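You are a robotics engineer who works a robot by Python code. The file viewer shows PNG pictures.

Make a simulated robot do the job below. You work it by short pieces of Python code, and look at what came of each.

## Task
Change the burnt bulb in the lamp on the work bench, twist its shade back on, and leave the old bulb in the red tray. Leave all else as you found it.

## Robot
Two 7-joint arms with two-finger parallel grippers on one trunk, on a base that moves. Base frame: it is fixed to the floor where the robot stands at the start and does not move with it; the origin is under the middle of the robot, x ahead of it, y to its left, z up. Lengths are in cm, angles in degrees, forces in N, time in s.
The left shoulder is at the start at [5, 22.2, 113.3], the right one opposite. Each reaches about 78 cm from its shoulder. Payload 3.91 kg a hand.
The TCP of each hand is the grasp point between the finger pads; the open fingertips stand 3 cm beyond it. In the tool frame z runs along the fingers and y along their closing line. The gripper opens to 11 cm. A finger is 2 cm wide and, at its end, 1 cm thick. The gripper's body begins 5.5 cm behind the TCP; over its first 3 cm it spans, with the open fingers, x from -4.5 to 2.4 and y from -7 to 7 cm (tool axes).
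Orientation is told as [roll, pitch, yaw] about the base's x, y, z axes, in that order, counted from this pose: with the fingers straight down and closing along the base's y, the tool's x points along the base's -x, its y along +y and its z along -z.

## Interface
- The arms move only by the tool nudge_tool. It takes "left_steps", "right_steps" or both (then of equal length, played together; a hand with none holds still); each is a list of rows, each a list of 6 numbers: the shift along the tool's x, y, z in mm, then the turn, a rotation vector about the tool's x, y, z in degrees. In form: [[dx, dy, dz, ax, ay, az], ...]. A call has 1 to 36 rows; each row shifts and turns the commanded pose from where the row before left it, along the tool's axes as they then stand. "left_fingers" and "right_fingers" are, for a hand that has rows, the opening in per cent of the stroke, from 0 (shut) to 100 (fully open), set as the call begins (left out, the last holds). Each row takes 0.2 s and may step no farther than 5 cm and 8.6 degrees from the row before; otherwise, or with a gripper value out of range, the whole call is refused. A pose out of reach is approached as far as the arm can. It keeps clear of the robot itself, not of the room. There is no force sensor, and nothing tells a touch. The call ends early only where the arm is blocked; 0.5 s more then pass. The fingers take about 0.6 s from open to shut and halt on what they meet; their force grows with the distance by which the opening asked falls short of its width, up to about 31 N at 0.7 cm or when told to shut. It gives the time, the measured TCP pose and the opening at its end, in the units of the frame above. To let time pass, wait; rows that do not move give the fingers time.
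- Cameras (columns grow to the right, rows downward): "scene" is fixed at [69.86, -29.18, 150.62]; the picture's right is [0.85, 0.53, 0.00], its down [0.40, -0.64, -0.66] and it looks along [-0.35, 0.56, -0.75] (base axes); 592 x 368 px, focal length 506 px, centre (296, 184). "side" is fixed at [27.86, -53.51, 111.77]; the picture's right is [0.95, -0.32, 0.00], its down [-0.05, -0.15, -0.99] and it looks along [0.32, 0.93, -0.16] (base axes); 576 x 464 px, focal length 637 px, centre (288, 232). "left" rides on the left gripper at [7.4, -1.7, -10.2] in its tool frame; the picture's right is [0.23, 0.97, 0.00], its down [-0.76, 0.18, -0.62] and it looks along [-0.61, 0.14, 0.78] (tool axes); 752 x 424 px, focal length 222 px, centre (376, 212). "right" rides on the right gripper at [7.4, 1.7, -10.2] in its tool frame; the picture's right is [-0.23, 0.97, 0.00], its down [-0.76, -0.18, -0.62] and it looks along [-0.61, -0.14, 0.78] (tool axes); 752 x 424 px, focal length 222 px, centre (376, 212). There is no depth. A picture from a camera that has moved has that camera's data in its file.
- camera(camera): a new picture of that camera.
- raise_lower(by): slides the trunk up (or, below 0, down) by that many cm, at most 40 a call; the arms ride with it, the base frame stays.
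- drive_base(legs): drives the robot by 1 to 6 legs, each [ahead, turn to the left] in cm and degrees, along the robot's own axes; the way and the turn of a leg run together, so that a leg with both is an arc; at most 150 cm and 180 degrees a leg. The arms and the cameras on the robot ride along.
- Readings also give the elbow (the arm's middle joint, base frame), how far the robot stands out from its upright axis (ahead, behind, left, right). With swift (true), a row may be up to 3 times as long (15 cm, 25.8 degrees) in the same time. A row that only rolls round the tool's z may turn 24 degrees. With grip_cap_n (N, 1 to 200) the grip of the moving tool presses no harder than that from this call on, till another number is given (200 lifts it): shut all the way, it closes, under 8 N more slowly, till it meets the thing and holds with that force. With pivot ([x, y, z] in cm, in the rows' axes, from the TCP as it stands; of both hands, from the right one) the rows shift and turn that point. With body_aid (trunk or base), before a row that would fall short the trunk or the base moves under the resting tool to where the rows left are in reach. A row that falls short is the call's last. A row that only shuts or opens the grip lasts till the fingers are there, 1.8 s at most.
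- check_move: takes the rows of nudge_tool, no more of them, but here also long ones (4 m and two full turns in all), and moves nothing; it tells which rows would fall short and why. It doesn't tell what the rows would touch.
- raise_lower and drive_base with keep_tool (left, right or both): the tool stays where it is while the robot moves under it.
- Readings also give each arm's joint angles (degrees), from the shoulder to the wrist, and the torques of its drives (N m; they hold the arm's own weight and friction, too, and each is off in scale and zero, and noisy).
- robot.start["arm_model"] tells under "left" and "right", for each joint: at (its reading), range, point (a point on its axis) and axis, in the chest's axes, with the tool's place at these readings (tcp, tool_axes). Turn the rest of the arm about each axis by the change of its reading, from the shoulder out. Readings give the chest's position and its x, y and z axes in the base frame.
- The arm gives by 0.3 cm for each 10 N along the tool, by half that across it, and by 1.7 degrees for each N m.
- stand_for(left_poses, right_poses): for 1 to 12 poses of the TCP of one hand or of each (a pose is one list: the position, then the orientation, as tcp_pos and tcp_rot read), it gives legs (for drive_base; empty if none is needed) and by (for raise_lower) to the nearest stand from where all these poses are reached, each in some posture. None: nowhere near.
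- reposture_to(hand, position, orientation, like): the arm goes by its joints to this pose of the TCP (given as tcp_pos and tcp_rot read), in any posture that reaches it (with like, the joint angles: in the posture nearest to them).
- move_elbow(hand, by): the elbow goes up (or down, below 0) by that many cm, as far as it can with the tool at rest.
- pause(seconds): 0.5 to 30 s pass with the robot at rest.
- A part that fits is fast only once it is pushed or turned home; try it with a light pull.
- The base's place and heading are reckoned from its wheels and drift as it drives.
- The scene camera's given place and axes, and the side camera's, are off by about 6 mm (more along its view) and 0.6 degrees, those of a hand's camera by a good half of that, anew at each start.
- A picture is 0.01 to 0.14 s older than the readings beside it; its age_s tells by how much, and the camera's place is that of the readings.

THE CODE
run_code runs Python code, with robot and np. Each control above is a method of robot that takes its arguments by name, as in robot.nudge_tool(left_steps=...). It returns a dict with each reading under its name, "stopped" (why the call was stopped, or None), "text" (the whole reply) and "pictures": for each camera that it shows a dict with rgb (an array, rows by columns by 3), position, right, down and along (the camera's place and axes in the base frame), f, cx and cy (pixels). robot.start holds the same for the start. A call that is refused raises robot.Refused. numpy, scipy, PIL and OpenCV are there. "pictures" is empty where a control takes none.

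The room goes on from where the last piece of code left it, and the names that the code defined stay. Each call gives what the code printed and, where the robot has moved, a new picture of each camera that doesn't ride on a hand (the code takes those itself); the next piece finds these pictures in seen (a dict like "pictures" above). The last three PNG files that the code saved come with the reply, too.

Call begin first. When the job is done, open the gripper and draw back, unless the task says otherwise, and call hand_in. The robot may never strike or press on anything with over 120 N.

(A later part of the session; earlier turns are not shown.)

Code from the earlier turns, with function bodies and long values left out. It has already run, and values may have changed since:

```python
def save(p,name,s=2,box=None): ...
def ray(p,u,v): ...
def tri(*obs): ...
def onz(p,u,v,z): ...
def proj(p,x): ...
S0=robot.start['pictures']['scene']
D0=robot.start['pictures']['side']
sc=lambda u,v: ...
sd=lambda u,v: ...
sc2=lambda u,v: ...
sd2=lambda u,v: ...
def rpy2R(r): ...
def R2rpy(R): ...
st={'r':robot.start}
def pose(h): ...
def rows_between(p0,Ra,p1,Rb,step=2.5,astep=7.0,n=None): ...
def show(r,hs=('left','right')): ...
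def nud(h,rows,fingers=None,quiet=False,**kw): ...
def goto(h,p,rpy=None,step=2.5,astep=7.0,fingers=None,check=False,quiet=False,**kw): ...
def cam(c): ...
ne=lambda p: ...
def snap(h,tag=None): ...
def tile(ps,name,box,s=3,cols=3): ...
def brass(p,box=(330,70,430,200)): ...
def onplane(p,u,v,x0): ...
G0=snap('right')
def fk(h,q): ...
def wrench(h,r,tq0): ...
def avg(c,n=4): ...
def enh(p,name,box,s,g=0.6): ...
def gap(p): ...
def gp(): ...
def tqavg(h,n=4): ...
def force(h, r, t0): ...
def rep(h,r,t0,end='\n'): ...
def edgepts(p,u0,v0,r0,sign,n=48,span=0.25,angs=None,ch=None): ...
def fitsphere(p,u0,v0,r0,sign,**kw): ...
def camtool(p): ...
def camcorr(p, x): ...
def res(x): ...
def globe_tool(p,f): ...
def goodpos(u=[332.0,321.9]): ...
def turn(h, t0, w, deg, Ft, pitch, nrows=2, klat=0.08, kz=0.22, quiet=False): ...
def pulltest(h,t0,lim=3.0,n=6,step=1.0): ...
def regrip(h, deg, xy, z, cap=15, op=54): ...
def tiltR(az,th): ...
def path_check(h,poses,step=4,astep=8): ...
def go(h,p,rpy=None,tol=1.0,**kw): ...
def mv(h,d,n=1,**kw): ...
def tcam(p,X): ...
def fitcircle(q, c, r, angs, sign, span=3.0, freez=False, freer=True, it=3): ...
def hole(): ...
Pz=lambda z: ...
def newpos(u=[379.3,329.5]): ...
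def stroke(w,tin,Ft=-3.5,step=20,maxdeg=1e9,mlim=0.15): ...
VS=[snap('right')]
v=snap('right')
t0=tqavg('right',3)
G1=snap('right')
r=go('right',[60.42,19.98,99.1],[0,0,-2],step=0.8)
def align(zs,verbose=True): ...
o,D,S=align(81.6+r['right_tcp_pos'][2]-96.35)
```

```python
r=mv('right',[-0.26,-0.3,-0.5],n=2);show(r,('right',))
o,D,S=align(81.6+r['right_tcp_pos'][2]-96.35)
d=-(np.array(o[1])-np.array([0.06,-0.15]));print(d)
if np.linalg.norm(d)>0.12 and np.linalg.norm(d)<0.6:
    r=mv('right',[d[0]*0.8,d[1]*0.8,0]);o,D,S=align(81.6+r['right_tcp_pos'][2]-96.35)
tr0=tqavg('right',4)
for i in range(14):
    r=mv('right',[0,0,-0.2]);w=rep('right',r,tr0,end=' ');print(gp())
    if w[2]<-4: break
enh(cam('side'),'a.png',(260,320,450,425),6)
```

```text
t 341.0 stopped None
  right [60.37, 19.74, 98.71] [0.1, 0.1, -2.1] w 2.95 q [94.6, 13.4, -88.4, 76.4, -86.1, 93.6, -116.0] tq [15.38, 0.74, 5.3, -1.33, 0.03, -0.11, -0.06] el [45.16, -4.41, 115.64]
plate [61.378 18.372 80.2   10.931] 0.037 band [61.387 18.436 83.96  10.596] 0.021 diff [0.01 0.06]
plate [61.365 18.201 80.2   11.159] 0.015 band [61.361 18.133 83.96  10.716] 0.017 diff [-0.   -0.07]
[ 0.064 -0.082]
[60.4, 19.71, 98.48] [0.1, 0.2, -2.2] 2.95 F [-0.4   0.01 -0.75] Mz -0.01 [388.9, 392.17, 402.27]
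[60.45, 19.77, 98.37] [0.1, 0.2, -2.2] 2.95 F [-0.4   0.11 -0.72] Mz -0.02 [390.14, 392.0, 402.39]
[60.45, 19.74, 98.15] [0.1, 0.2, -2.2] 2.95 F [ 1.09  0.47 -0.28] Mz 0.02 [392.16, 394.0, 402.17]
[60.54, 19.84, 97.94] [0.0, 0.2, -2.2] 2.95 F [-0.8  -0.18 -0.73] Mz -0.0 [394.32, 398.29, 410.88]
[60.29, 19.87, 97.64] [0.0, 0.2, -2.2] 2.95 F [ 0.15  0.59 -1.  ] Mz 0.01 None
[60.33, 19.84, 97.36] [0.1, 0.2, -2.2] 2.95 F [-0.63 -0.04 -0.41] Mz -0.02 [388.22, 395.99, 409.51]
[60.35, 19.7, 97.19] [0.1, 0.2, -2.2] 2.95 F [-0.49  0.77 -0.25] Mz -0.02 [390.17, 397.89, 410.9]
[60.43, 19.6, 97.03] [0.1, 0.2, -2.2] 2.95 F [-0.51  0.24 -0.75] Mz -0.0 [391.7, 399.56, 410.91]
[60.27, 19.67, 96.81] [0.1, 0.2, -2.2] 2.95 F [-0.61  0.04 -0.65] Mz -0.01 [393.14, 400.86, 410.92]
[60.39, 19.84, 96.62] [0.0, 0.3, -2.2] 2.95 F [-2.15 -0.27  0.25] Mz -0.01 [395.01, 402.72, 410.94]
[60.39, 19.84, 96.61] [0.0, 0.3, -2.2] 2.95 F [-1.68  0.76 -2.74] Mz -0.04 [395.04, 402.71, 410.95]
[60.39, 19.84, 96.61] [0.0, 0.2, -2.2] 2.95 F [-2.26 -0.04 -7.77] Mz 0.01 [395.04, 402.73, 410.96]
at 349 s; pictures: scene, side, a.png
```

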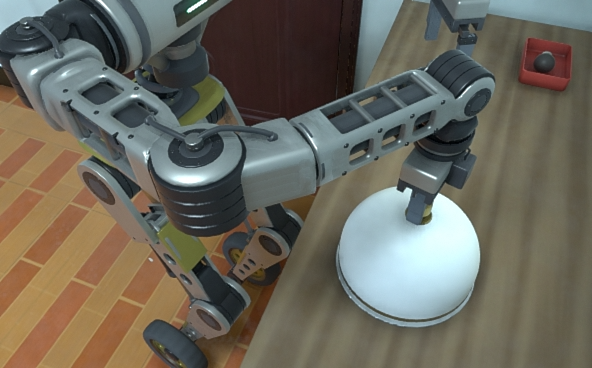

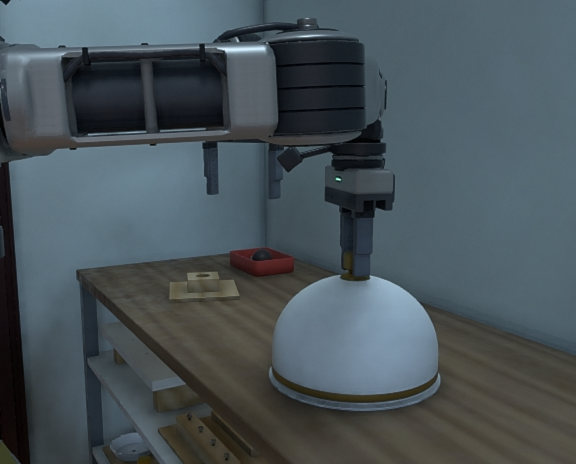

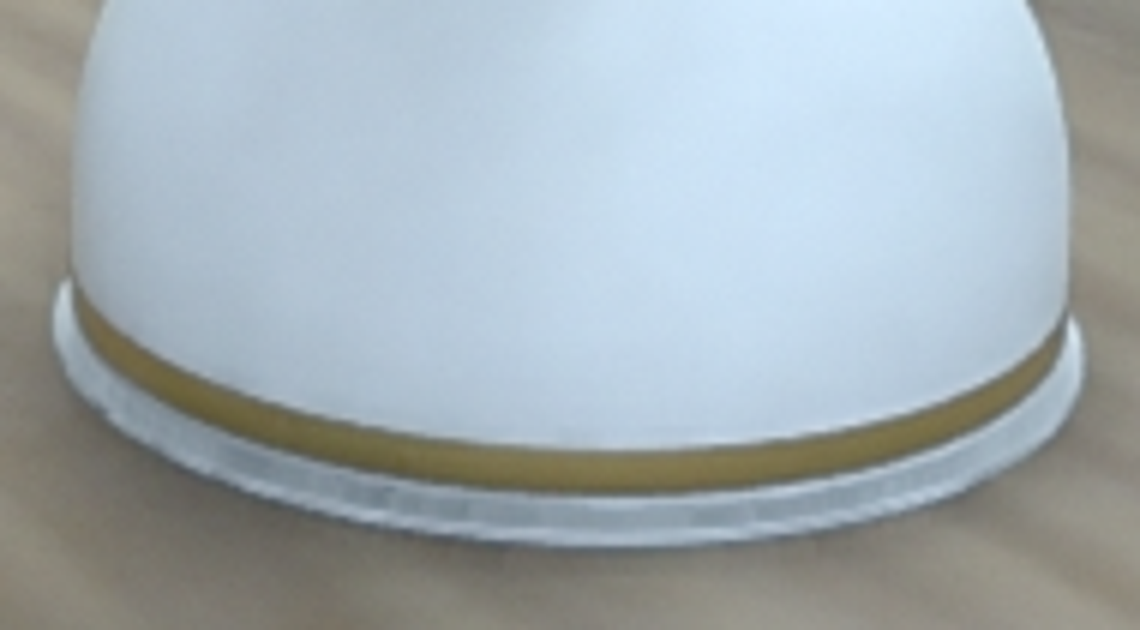

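```python
ts=0
for i in range(30):
    step=8 if abs(w[5])<0.12 else 3
    r,w=turn('right',tr0,w,-step,-9,11);ts+=step;g=gp();print(g,round(g[2]-g[1],2),ts)
    if abs(w[5])>0.40 or ts>135: print('limit');break
enh(cam('side'),'a.png',(260,350,450,425),7);enh(D0,'b.png',(260,350,450,425),7)
```

```text
[60.39, 19.84, 96.59] [0.0, 0.2, -9.7] 2.95 F [ 1.39  1.19 -6.99] Mz -0.0 j7 -108.4 [395.18, 402.85, 410.94] 8.09 8
[60.29, 19.76, 96.64] [0.0, 0.3, -17.9] 2.95 F [-2.19 -0.48 -7.86] Mz -0.03 j7 -100.3 [395.33, 403.08, 410.96] 7.88 16
[60.29, 19.76, 96.61] [0.0, 0.1, -25.9] 2.95 F [-2.8  -0.51 -6.57] Mz -0.06 j7 -92.2 [395.7, 403.5, 410.97] 7.47 24
[60.29, 19.75, 96.59] [0.1, 0.2, -33.7] 2.95 F [-1.65 -0.61 -8.38] Mz -0.06 j7 -84.3 [395.94, 403.66, 410.96] 7.3 32
[60.4, 19.66, 96.45] [0.0, 0.0, -41.7] 2.95 F [-1.07 -2.25 -8.02] Mz -0.06 j7 -76.5 [396.1, 403.76, 410.99] 7.23 40
[60.4, 19.66, 96.42] [0.0, 0.0, -50.0] 2.95 F [ 1.04 -0.7  -8.51] Mz -0.03 j7 -68.1 [396.22, 403.98, 410.99] 7.01 48
[60.4, 19.66, 96.4] [0.0, 0.1, -57.8] 2.95 F [-0.51  0.55 -8.07] Mz -0.07 j7 -60.4 [396.36, 404.28, 410.95] 6.67 56
[60.29, 19.75, 96.39] [0.0, 0.2, -65.6] 2.95 F [ 1.75 -0.33 -8.53] Mz -0.11 j7 -52.5 [396.78, 404.62, 410.97] 6.35 64
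[60.29, 19.75, 96.36] [0.1, 0.1, -73.6] 2.95 F [  1.47  -0.06 -10.  ] Mz -0.17 j7 -44.6 [397.03, 404.88, 410.97] 6.09 72
[60.28, 19.75, 96.35] [0.0, 0.0, -76.5] 2.95 F [  1.45   1.62 -10.15] Mz -0.19 j7 -41.6 [397.08, 404.96, 410.94] 5.98 75
[60.29, 19.75, 96.34] [0.0, 0.1, -79.4] 2.95 F [-2.7  -0.48 -8.25] Mz -0.22 j7 -38.6 [397.13, 404.96, 410.98] 6.02 78
[60.36, 19.79, 96.27] [0.1, 0.1, -82.2] 2.95 F [-1.57  0.35 -9.9 ] Mz -0.3 j7 -35.8 [397.16, 405.01, 410.97] 5.96 81
[60.36, 19.79, 96.26] [0.0, 0.1, -85.3] 2.95 F [ -0.74  -1.11 -10.03] Mz -0.26 j7 -32.7 [397.24, 405.05, 410.98] 5.93 84
[60.37, 19.79, 96.25] [0.0, 0.1, -87.9] 2.95 F [ 1.39  0.41 -8.56] Mz -0.3 j7 -30.2 [397.29, 405.05, 410.97] 5.92 87
[60.37, 19.79, 96.24] [0.0, 0.0, -91.3] 2.95 F [ 1.64  0.02 -8.28] Mz -0.29 j7 -26.8 [397.33, 405.21, 410.97] 5.76 90
[60.37, 19.76, 96.24] [0.0, 0.1, -93.8] 2.97 F [-1.66 -1.2  -8.21] Mz -0.48 j7 -24.1 [397.35, 405.29, 410.98] 5.69 93
limit
at 361 s; pictures: scene, side, a.png, b.png
```

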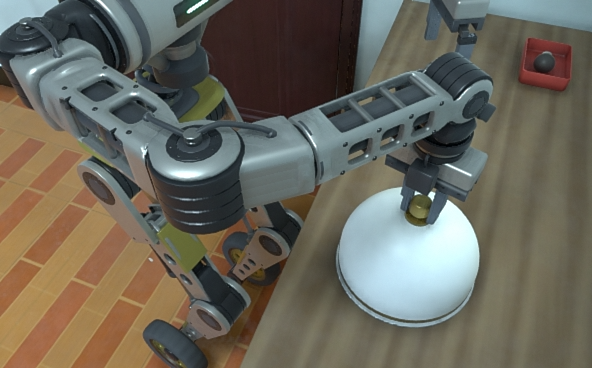

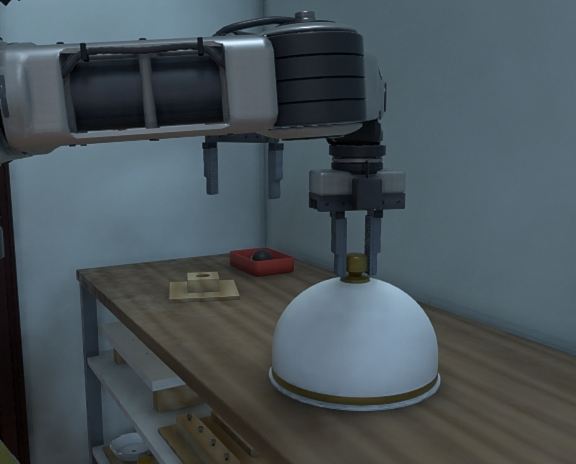

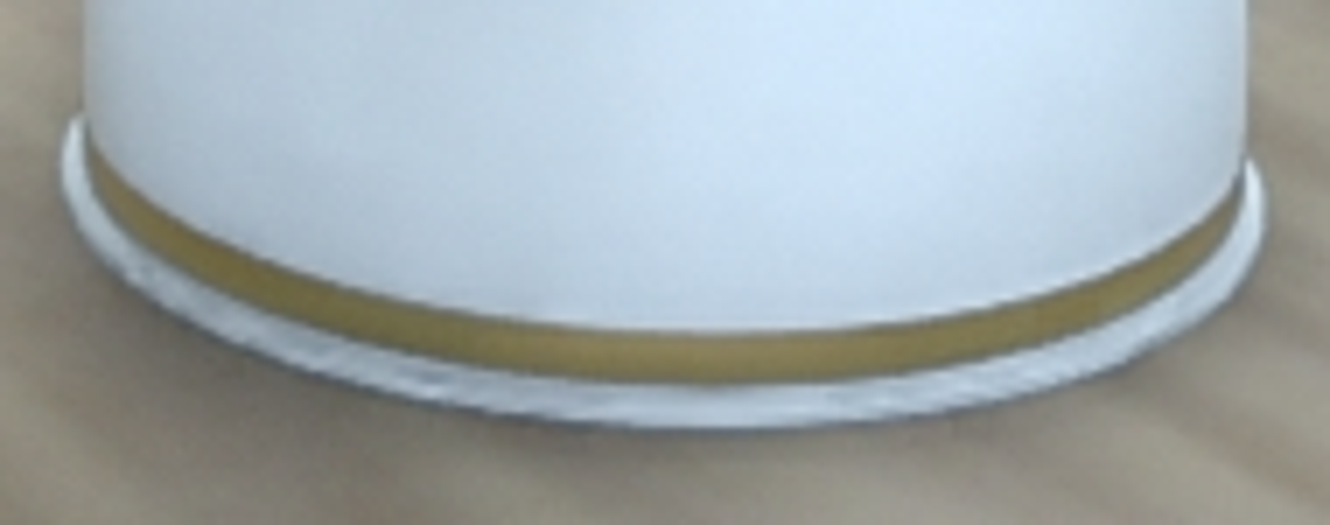

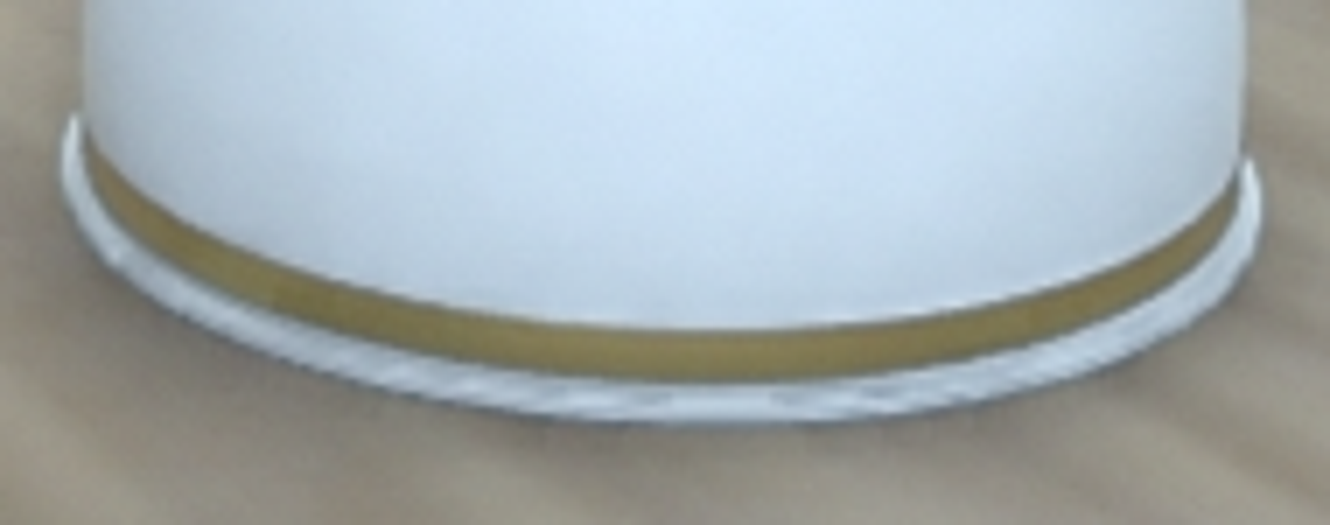

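```python
r,w=turn('right',tr0,w,-2,-9,0,1);print(gp())
r=robot.pause(seconds=0.5);st['r']=r;w=rep('right',r,tr0)
r=nud('right',[[0,0,0,0,0,-0.6]],quiet=True);w=rep('right',r,tr0)
for i in range(8):
    r=mv('right',[0,0,0.1]);w=rep('right',r,tr0,end=' ');print(gp())
    if w[2]>2.5: break
```

```text
[60.36, 19.78, 96.23] [0.2, 0.0, -95.8] 2.97 F [-1.14  0.41 -8.07] Mz -0.46 j7 -22.1 [397.34, 405.29, 410.97]
[60.36, 19.78, 96.23] [0.1, 0.0, -95.9] 2.96 F [-1.32  0.2  -8.04] Mz -0.42
[60.36, 19.78, 96.23] [0.2, 0.0, -95.9] 2.96 F [-0.65 -0.31 -7.57] Mz -0.23
[60.36, 19.78, 96.23] [0.2, 0.0, -95.9] 2.96 F [-3.05 -0.62 -5.63] Mz -0.29 [397.34, 405.3, 410.98]
[60.36, 19.78, 96.23] [0.2, 0.0, -95.9] 2.96 F [-3.07 -0.93 -3.87] Mz -0.28 [397.35, 405.3, 410.97]
[60.36, 19.78, 96.23] [0.1, 0.0, -95.9] 2.96 F [ 1.79  0.67 -3.29] Mz -0.18 [397.35, 405.28, 410.97]
[60.36, 19.78, 96.23] [0.0, 0.0, -96.0] 2.96 F [-1.89 -1.19 -1.84] Mz -0.25 [397.36, 405.35, 411.01]
[60.35, 19.76, 96.23] [0.0, 0.1, -96.2] 2.96 F [-2.32 -0.89 -1.96] Mz -0.24 [397.4, 405.91, 411.05]
[60.35, 19.76, 96.23] [0.0, 0.1, -96.2] 2.96 F [-1.48 -0.51  2.28] Mz -0.26 [397.41, 405.89, 411.1]
[60.35, 19.75, 96.23] [0.0, 0.1, -96.3] 2.96 F [-0.57 -1.18  5.54] Mz -0.09 [397.41, 405.88, 411.05]
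at 365 s; pictures: scene, side
```

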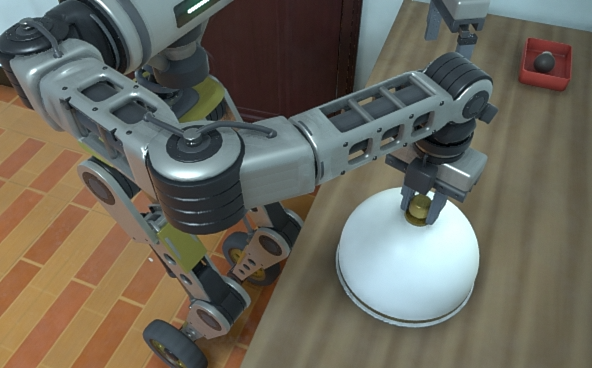

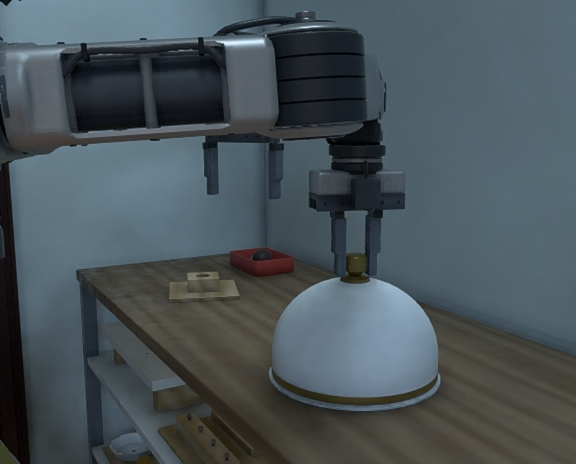

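```python
r=mv('right',[0,0,-0.2]);w=rep('right',r,tr0)
r=nud('right',[[0,0,0,0,0,0]]*4,fingers=100,grip_cap_n=200,quiet=True)
r=nud('right',[[0,0,-10,0,0,0]]*9,quiet=True)
go('right',[42,-4,108],[0,0,-40],step=2.5)
go('left',[42,50,108],[0,0,20],step=2.5)
r=robot.pause(seconds=2);st['r']=r
S=cam('scene');D=cam('side');print(gap(D),gap(D0))
tile([S0,S],'a.png',(320,0,592,340),2.5,2)
tile([D0,D],'b.png',(150,230,460,430),2.4,2)
save(cam('left'),'c.png',1.5)
```

```text
[60.42, 19.72, 96.38] [0.1, 0.0, -96.7] 2.96 F [-0.84 -0.87  4.48] Mz 0.02
t 371.6 stopped None
  right [42.14, -4.43, 108.3] [-0.2, 0.0, -39.6] w 10.95 q [102.5, 69.6, -72.6, 125.8, -68.3, 110.6, -80.9] tq [7.21, -0.9, 4.0, -2.76, 0.07, -0.04, -0.14] el [27.2, -26.58, 116.4]
t 373.1 stopped None
  left [42.12, 50.08, 107.94] [-0.4, 0.0, 19.8] w 10.96 q [100.9, 72.5, -70.5, 129.0, -67.5, 110.2, -97.7] tq [9.65, -1.82, 3.38, -1.66, 0.07, 0.06, -0.07] el [28.2, 73.01, 116.44]
(np.float64(397.96), np.float64(405.73), np.float64(410.97)) (np.float64(397.09), np.float64(405.07), np.float64(409.93))
at 375 s; pictures: scene, side, a.png, b.png, c.png
```

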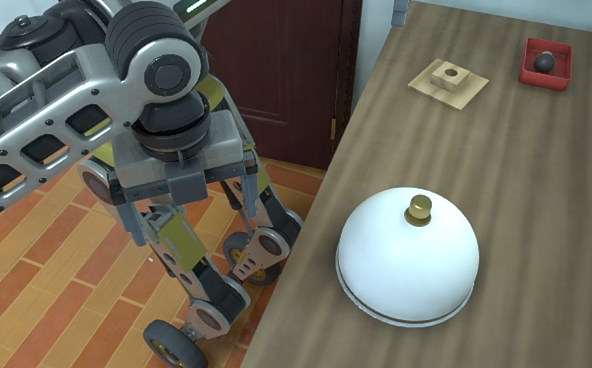

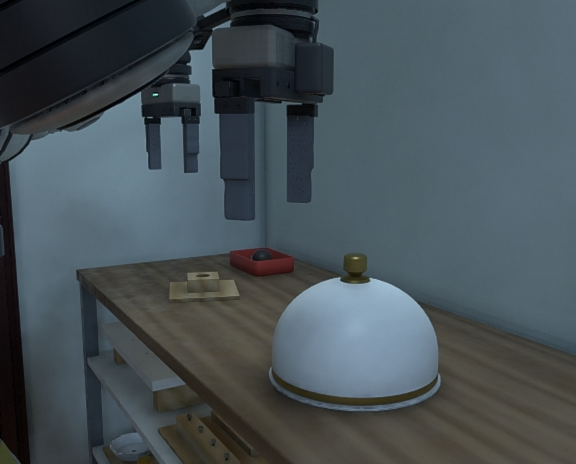

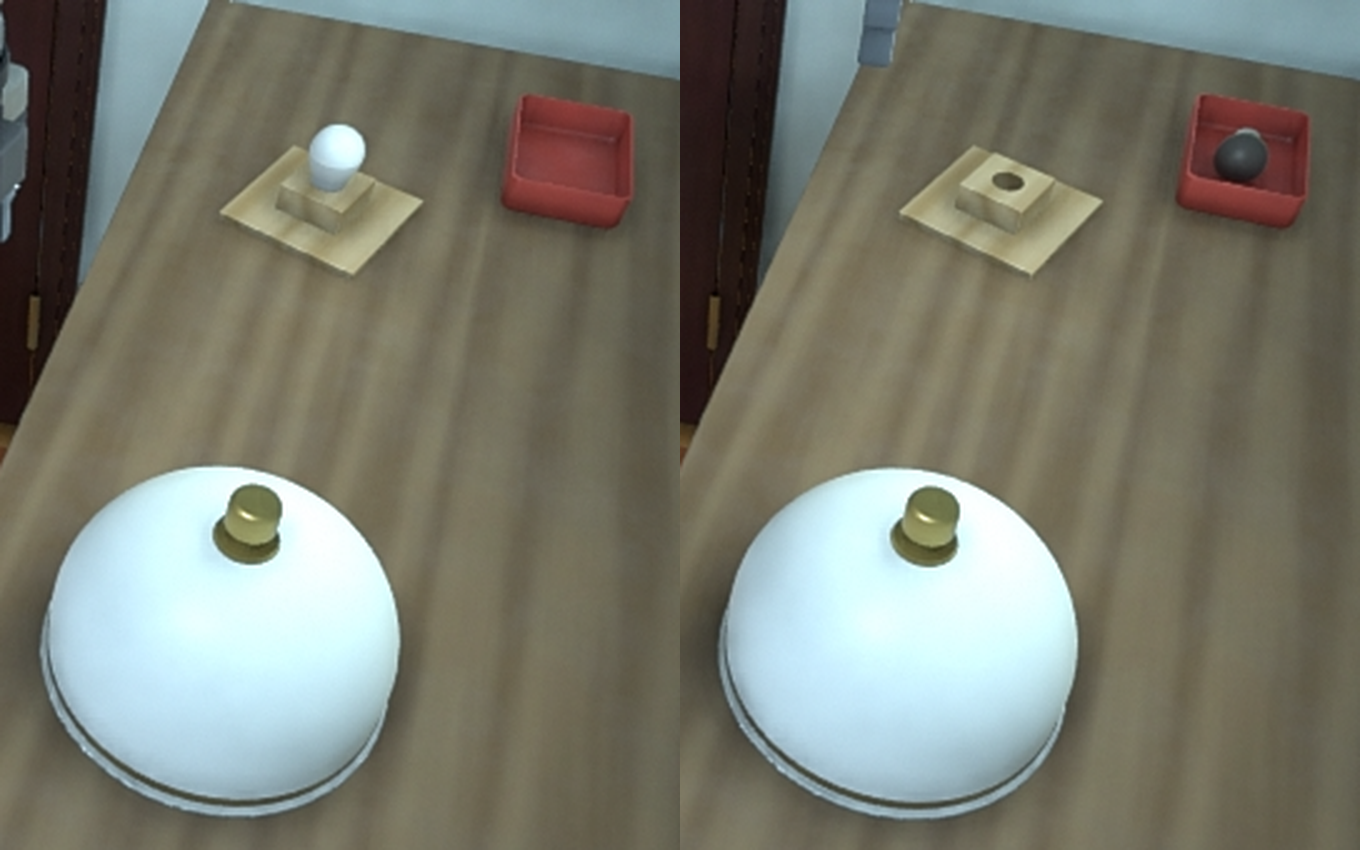

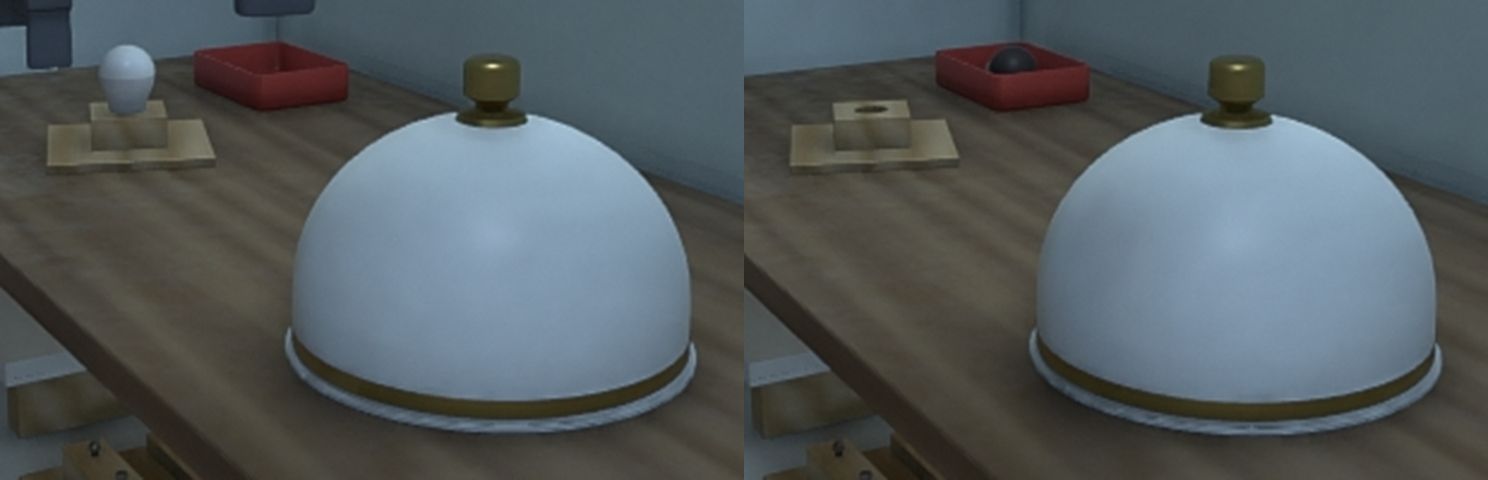

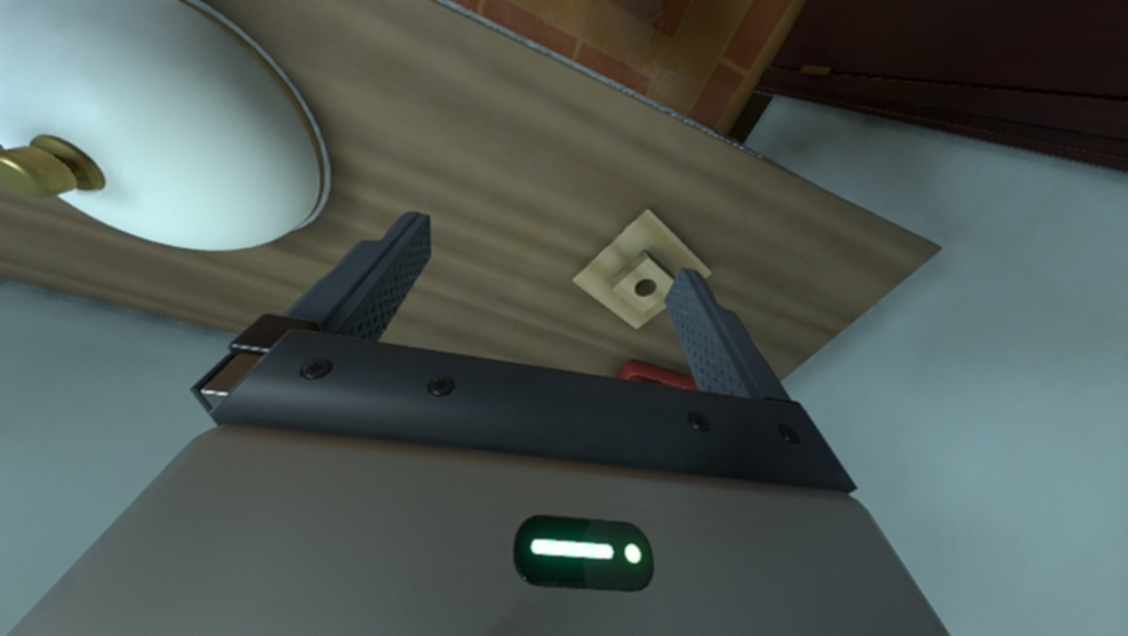

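Request:
hand_in()

```text
Handed in.
```

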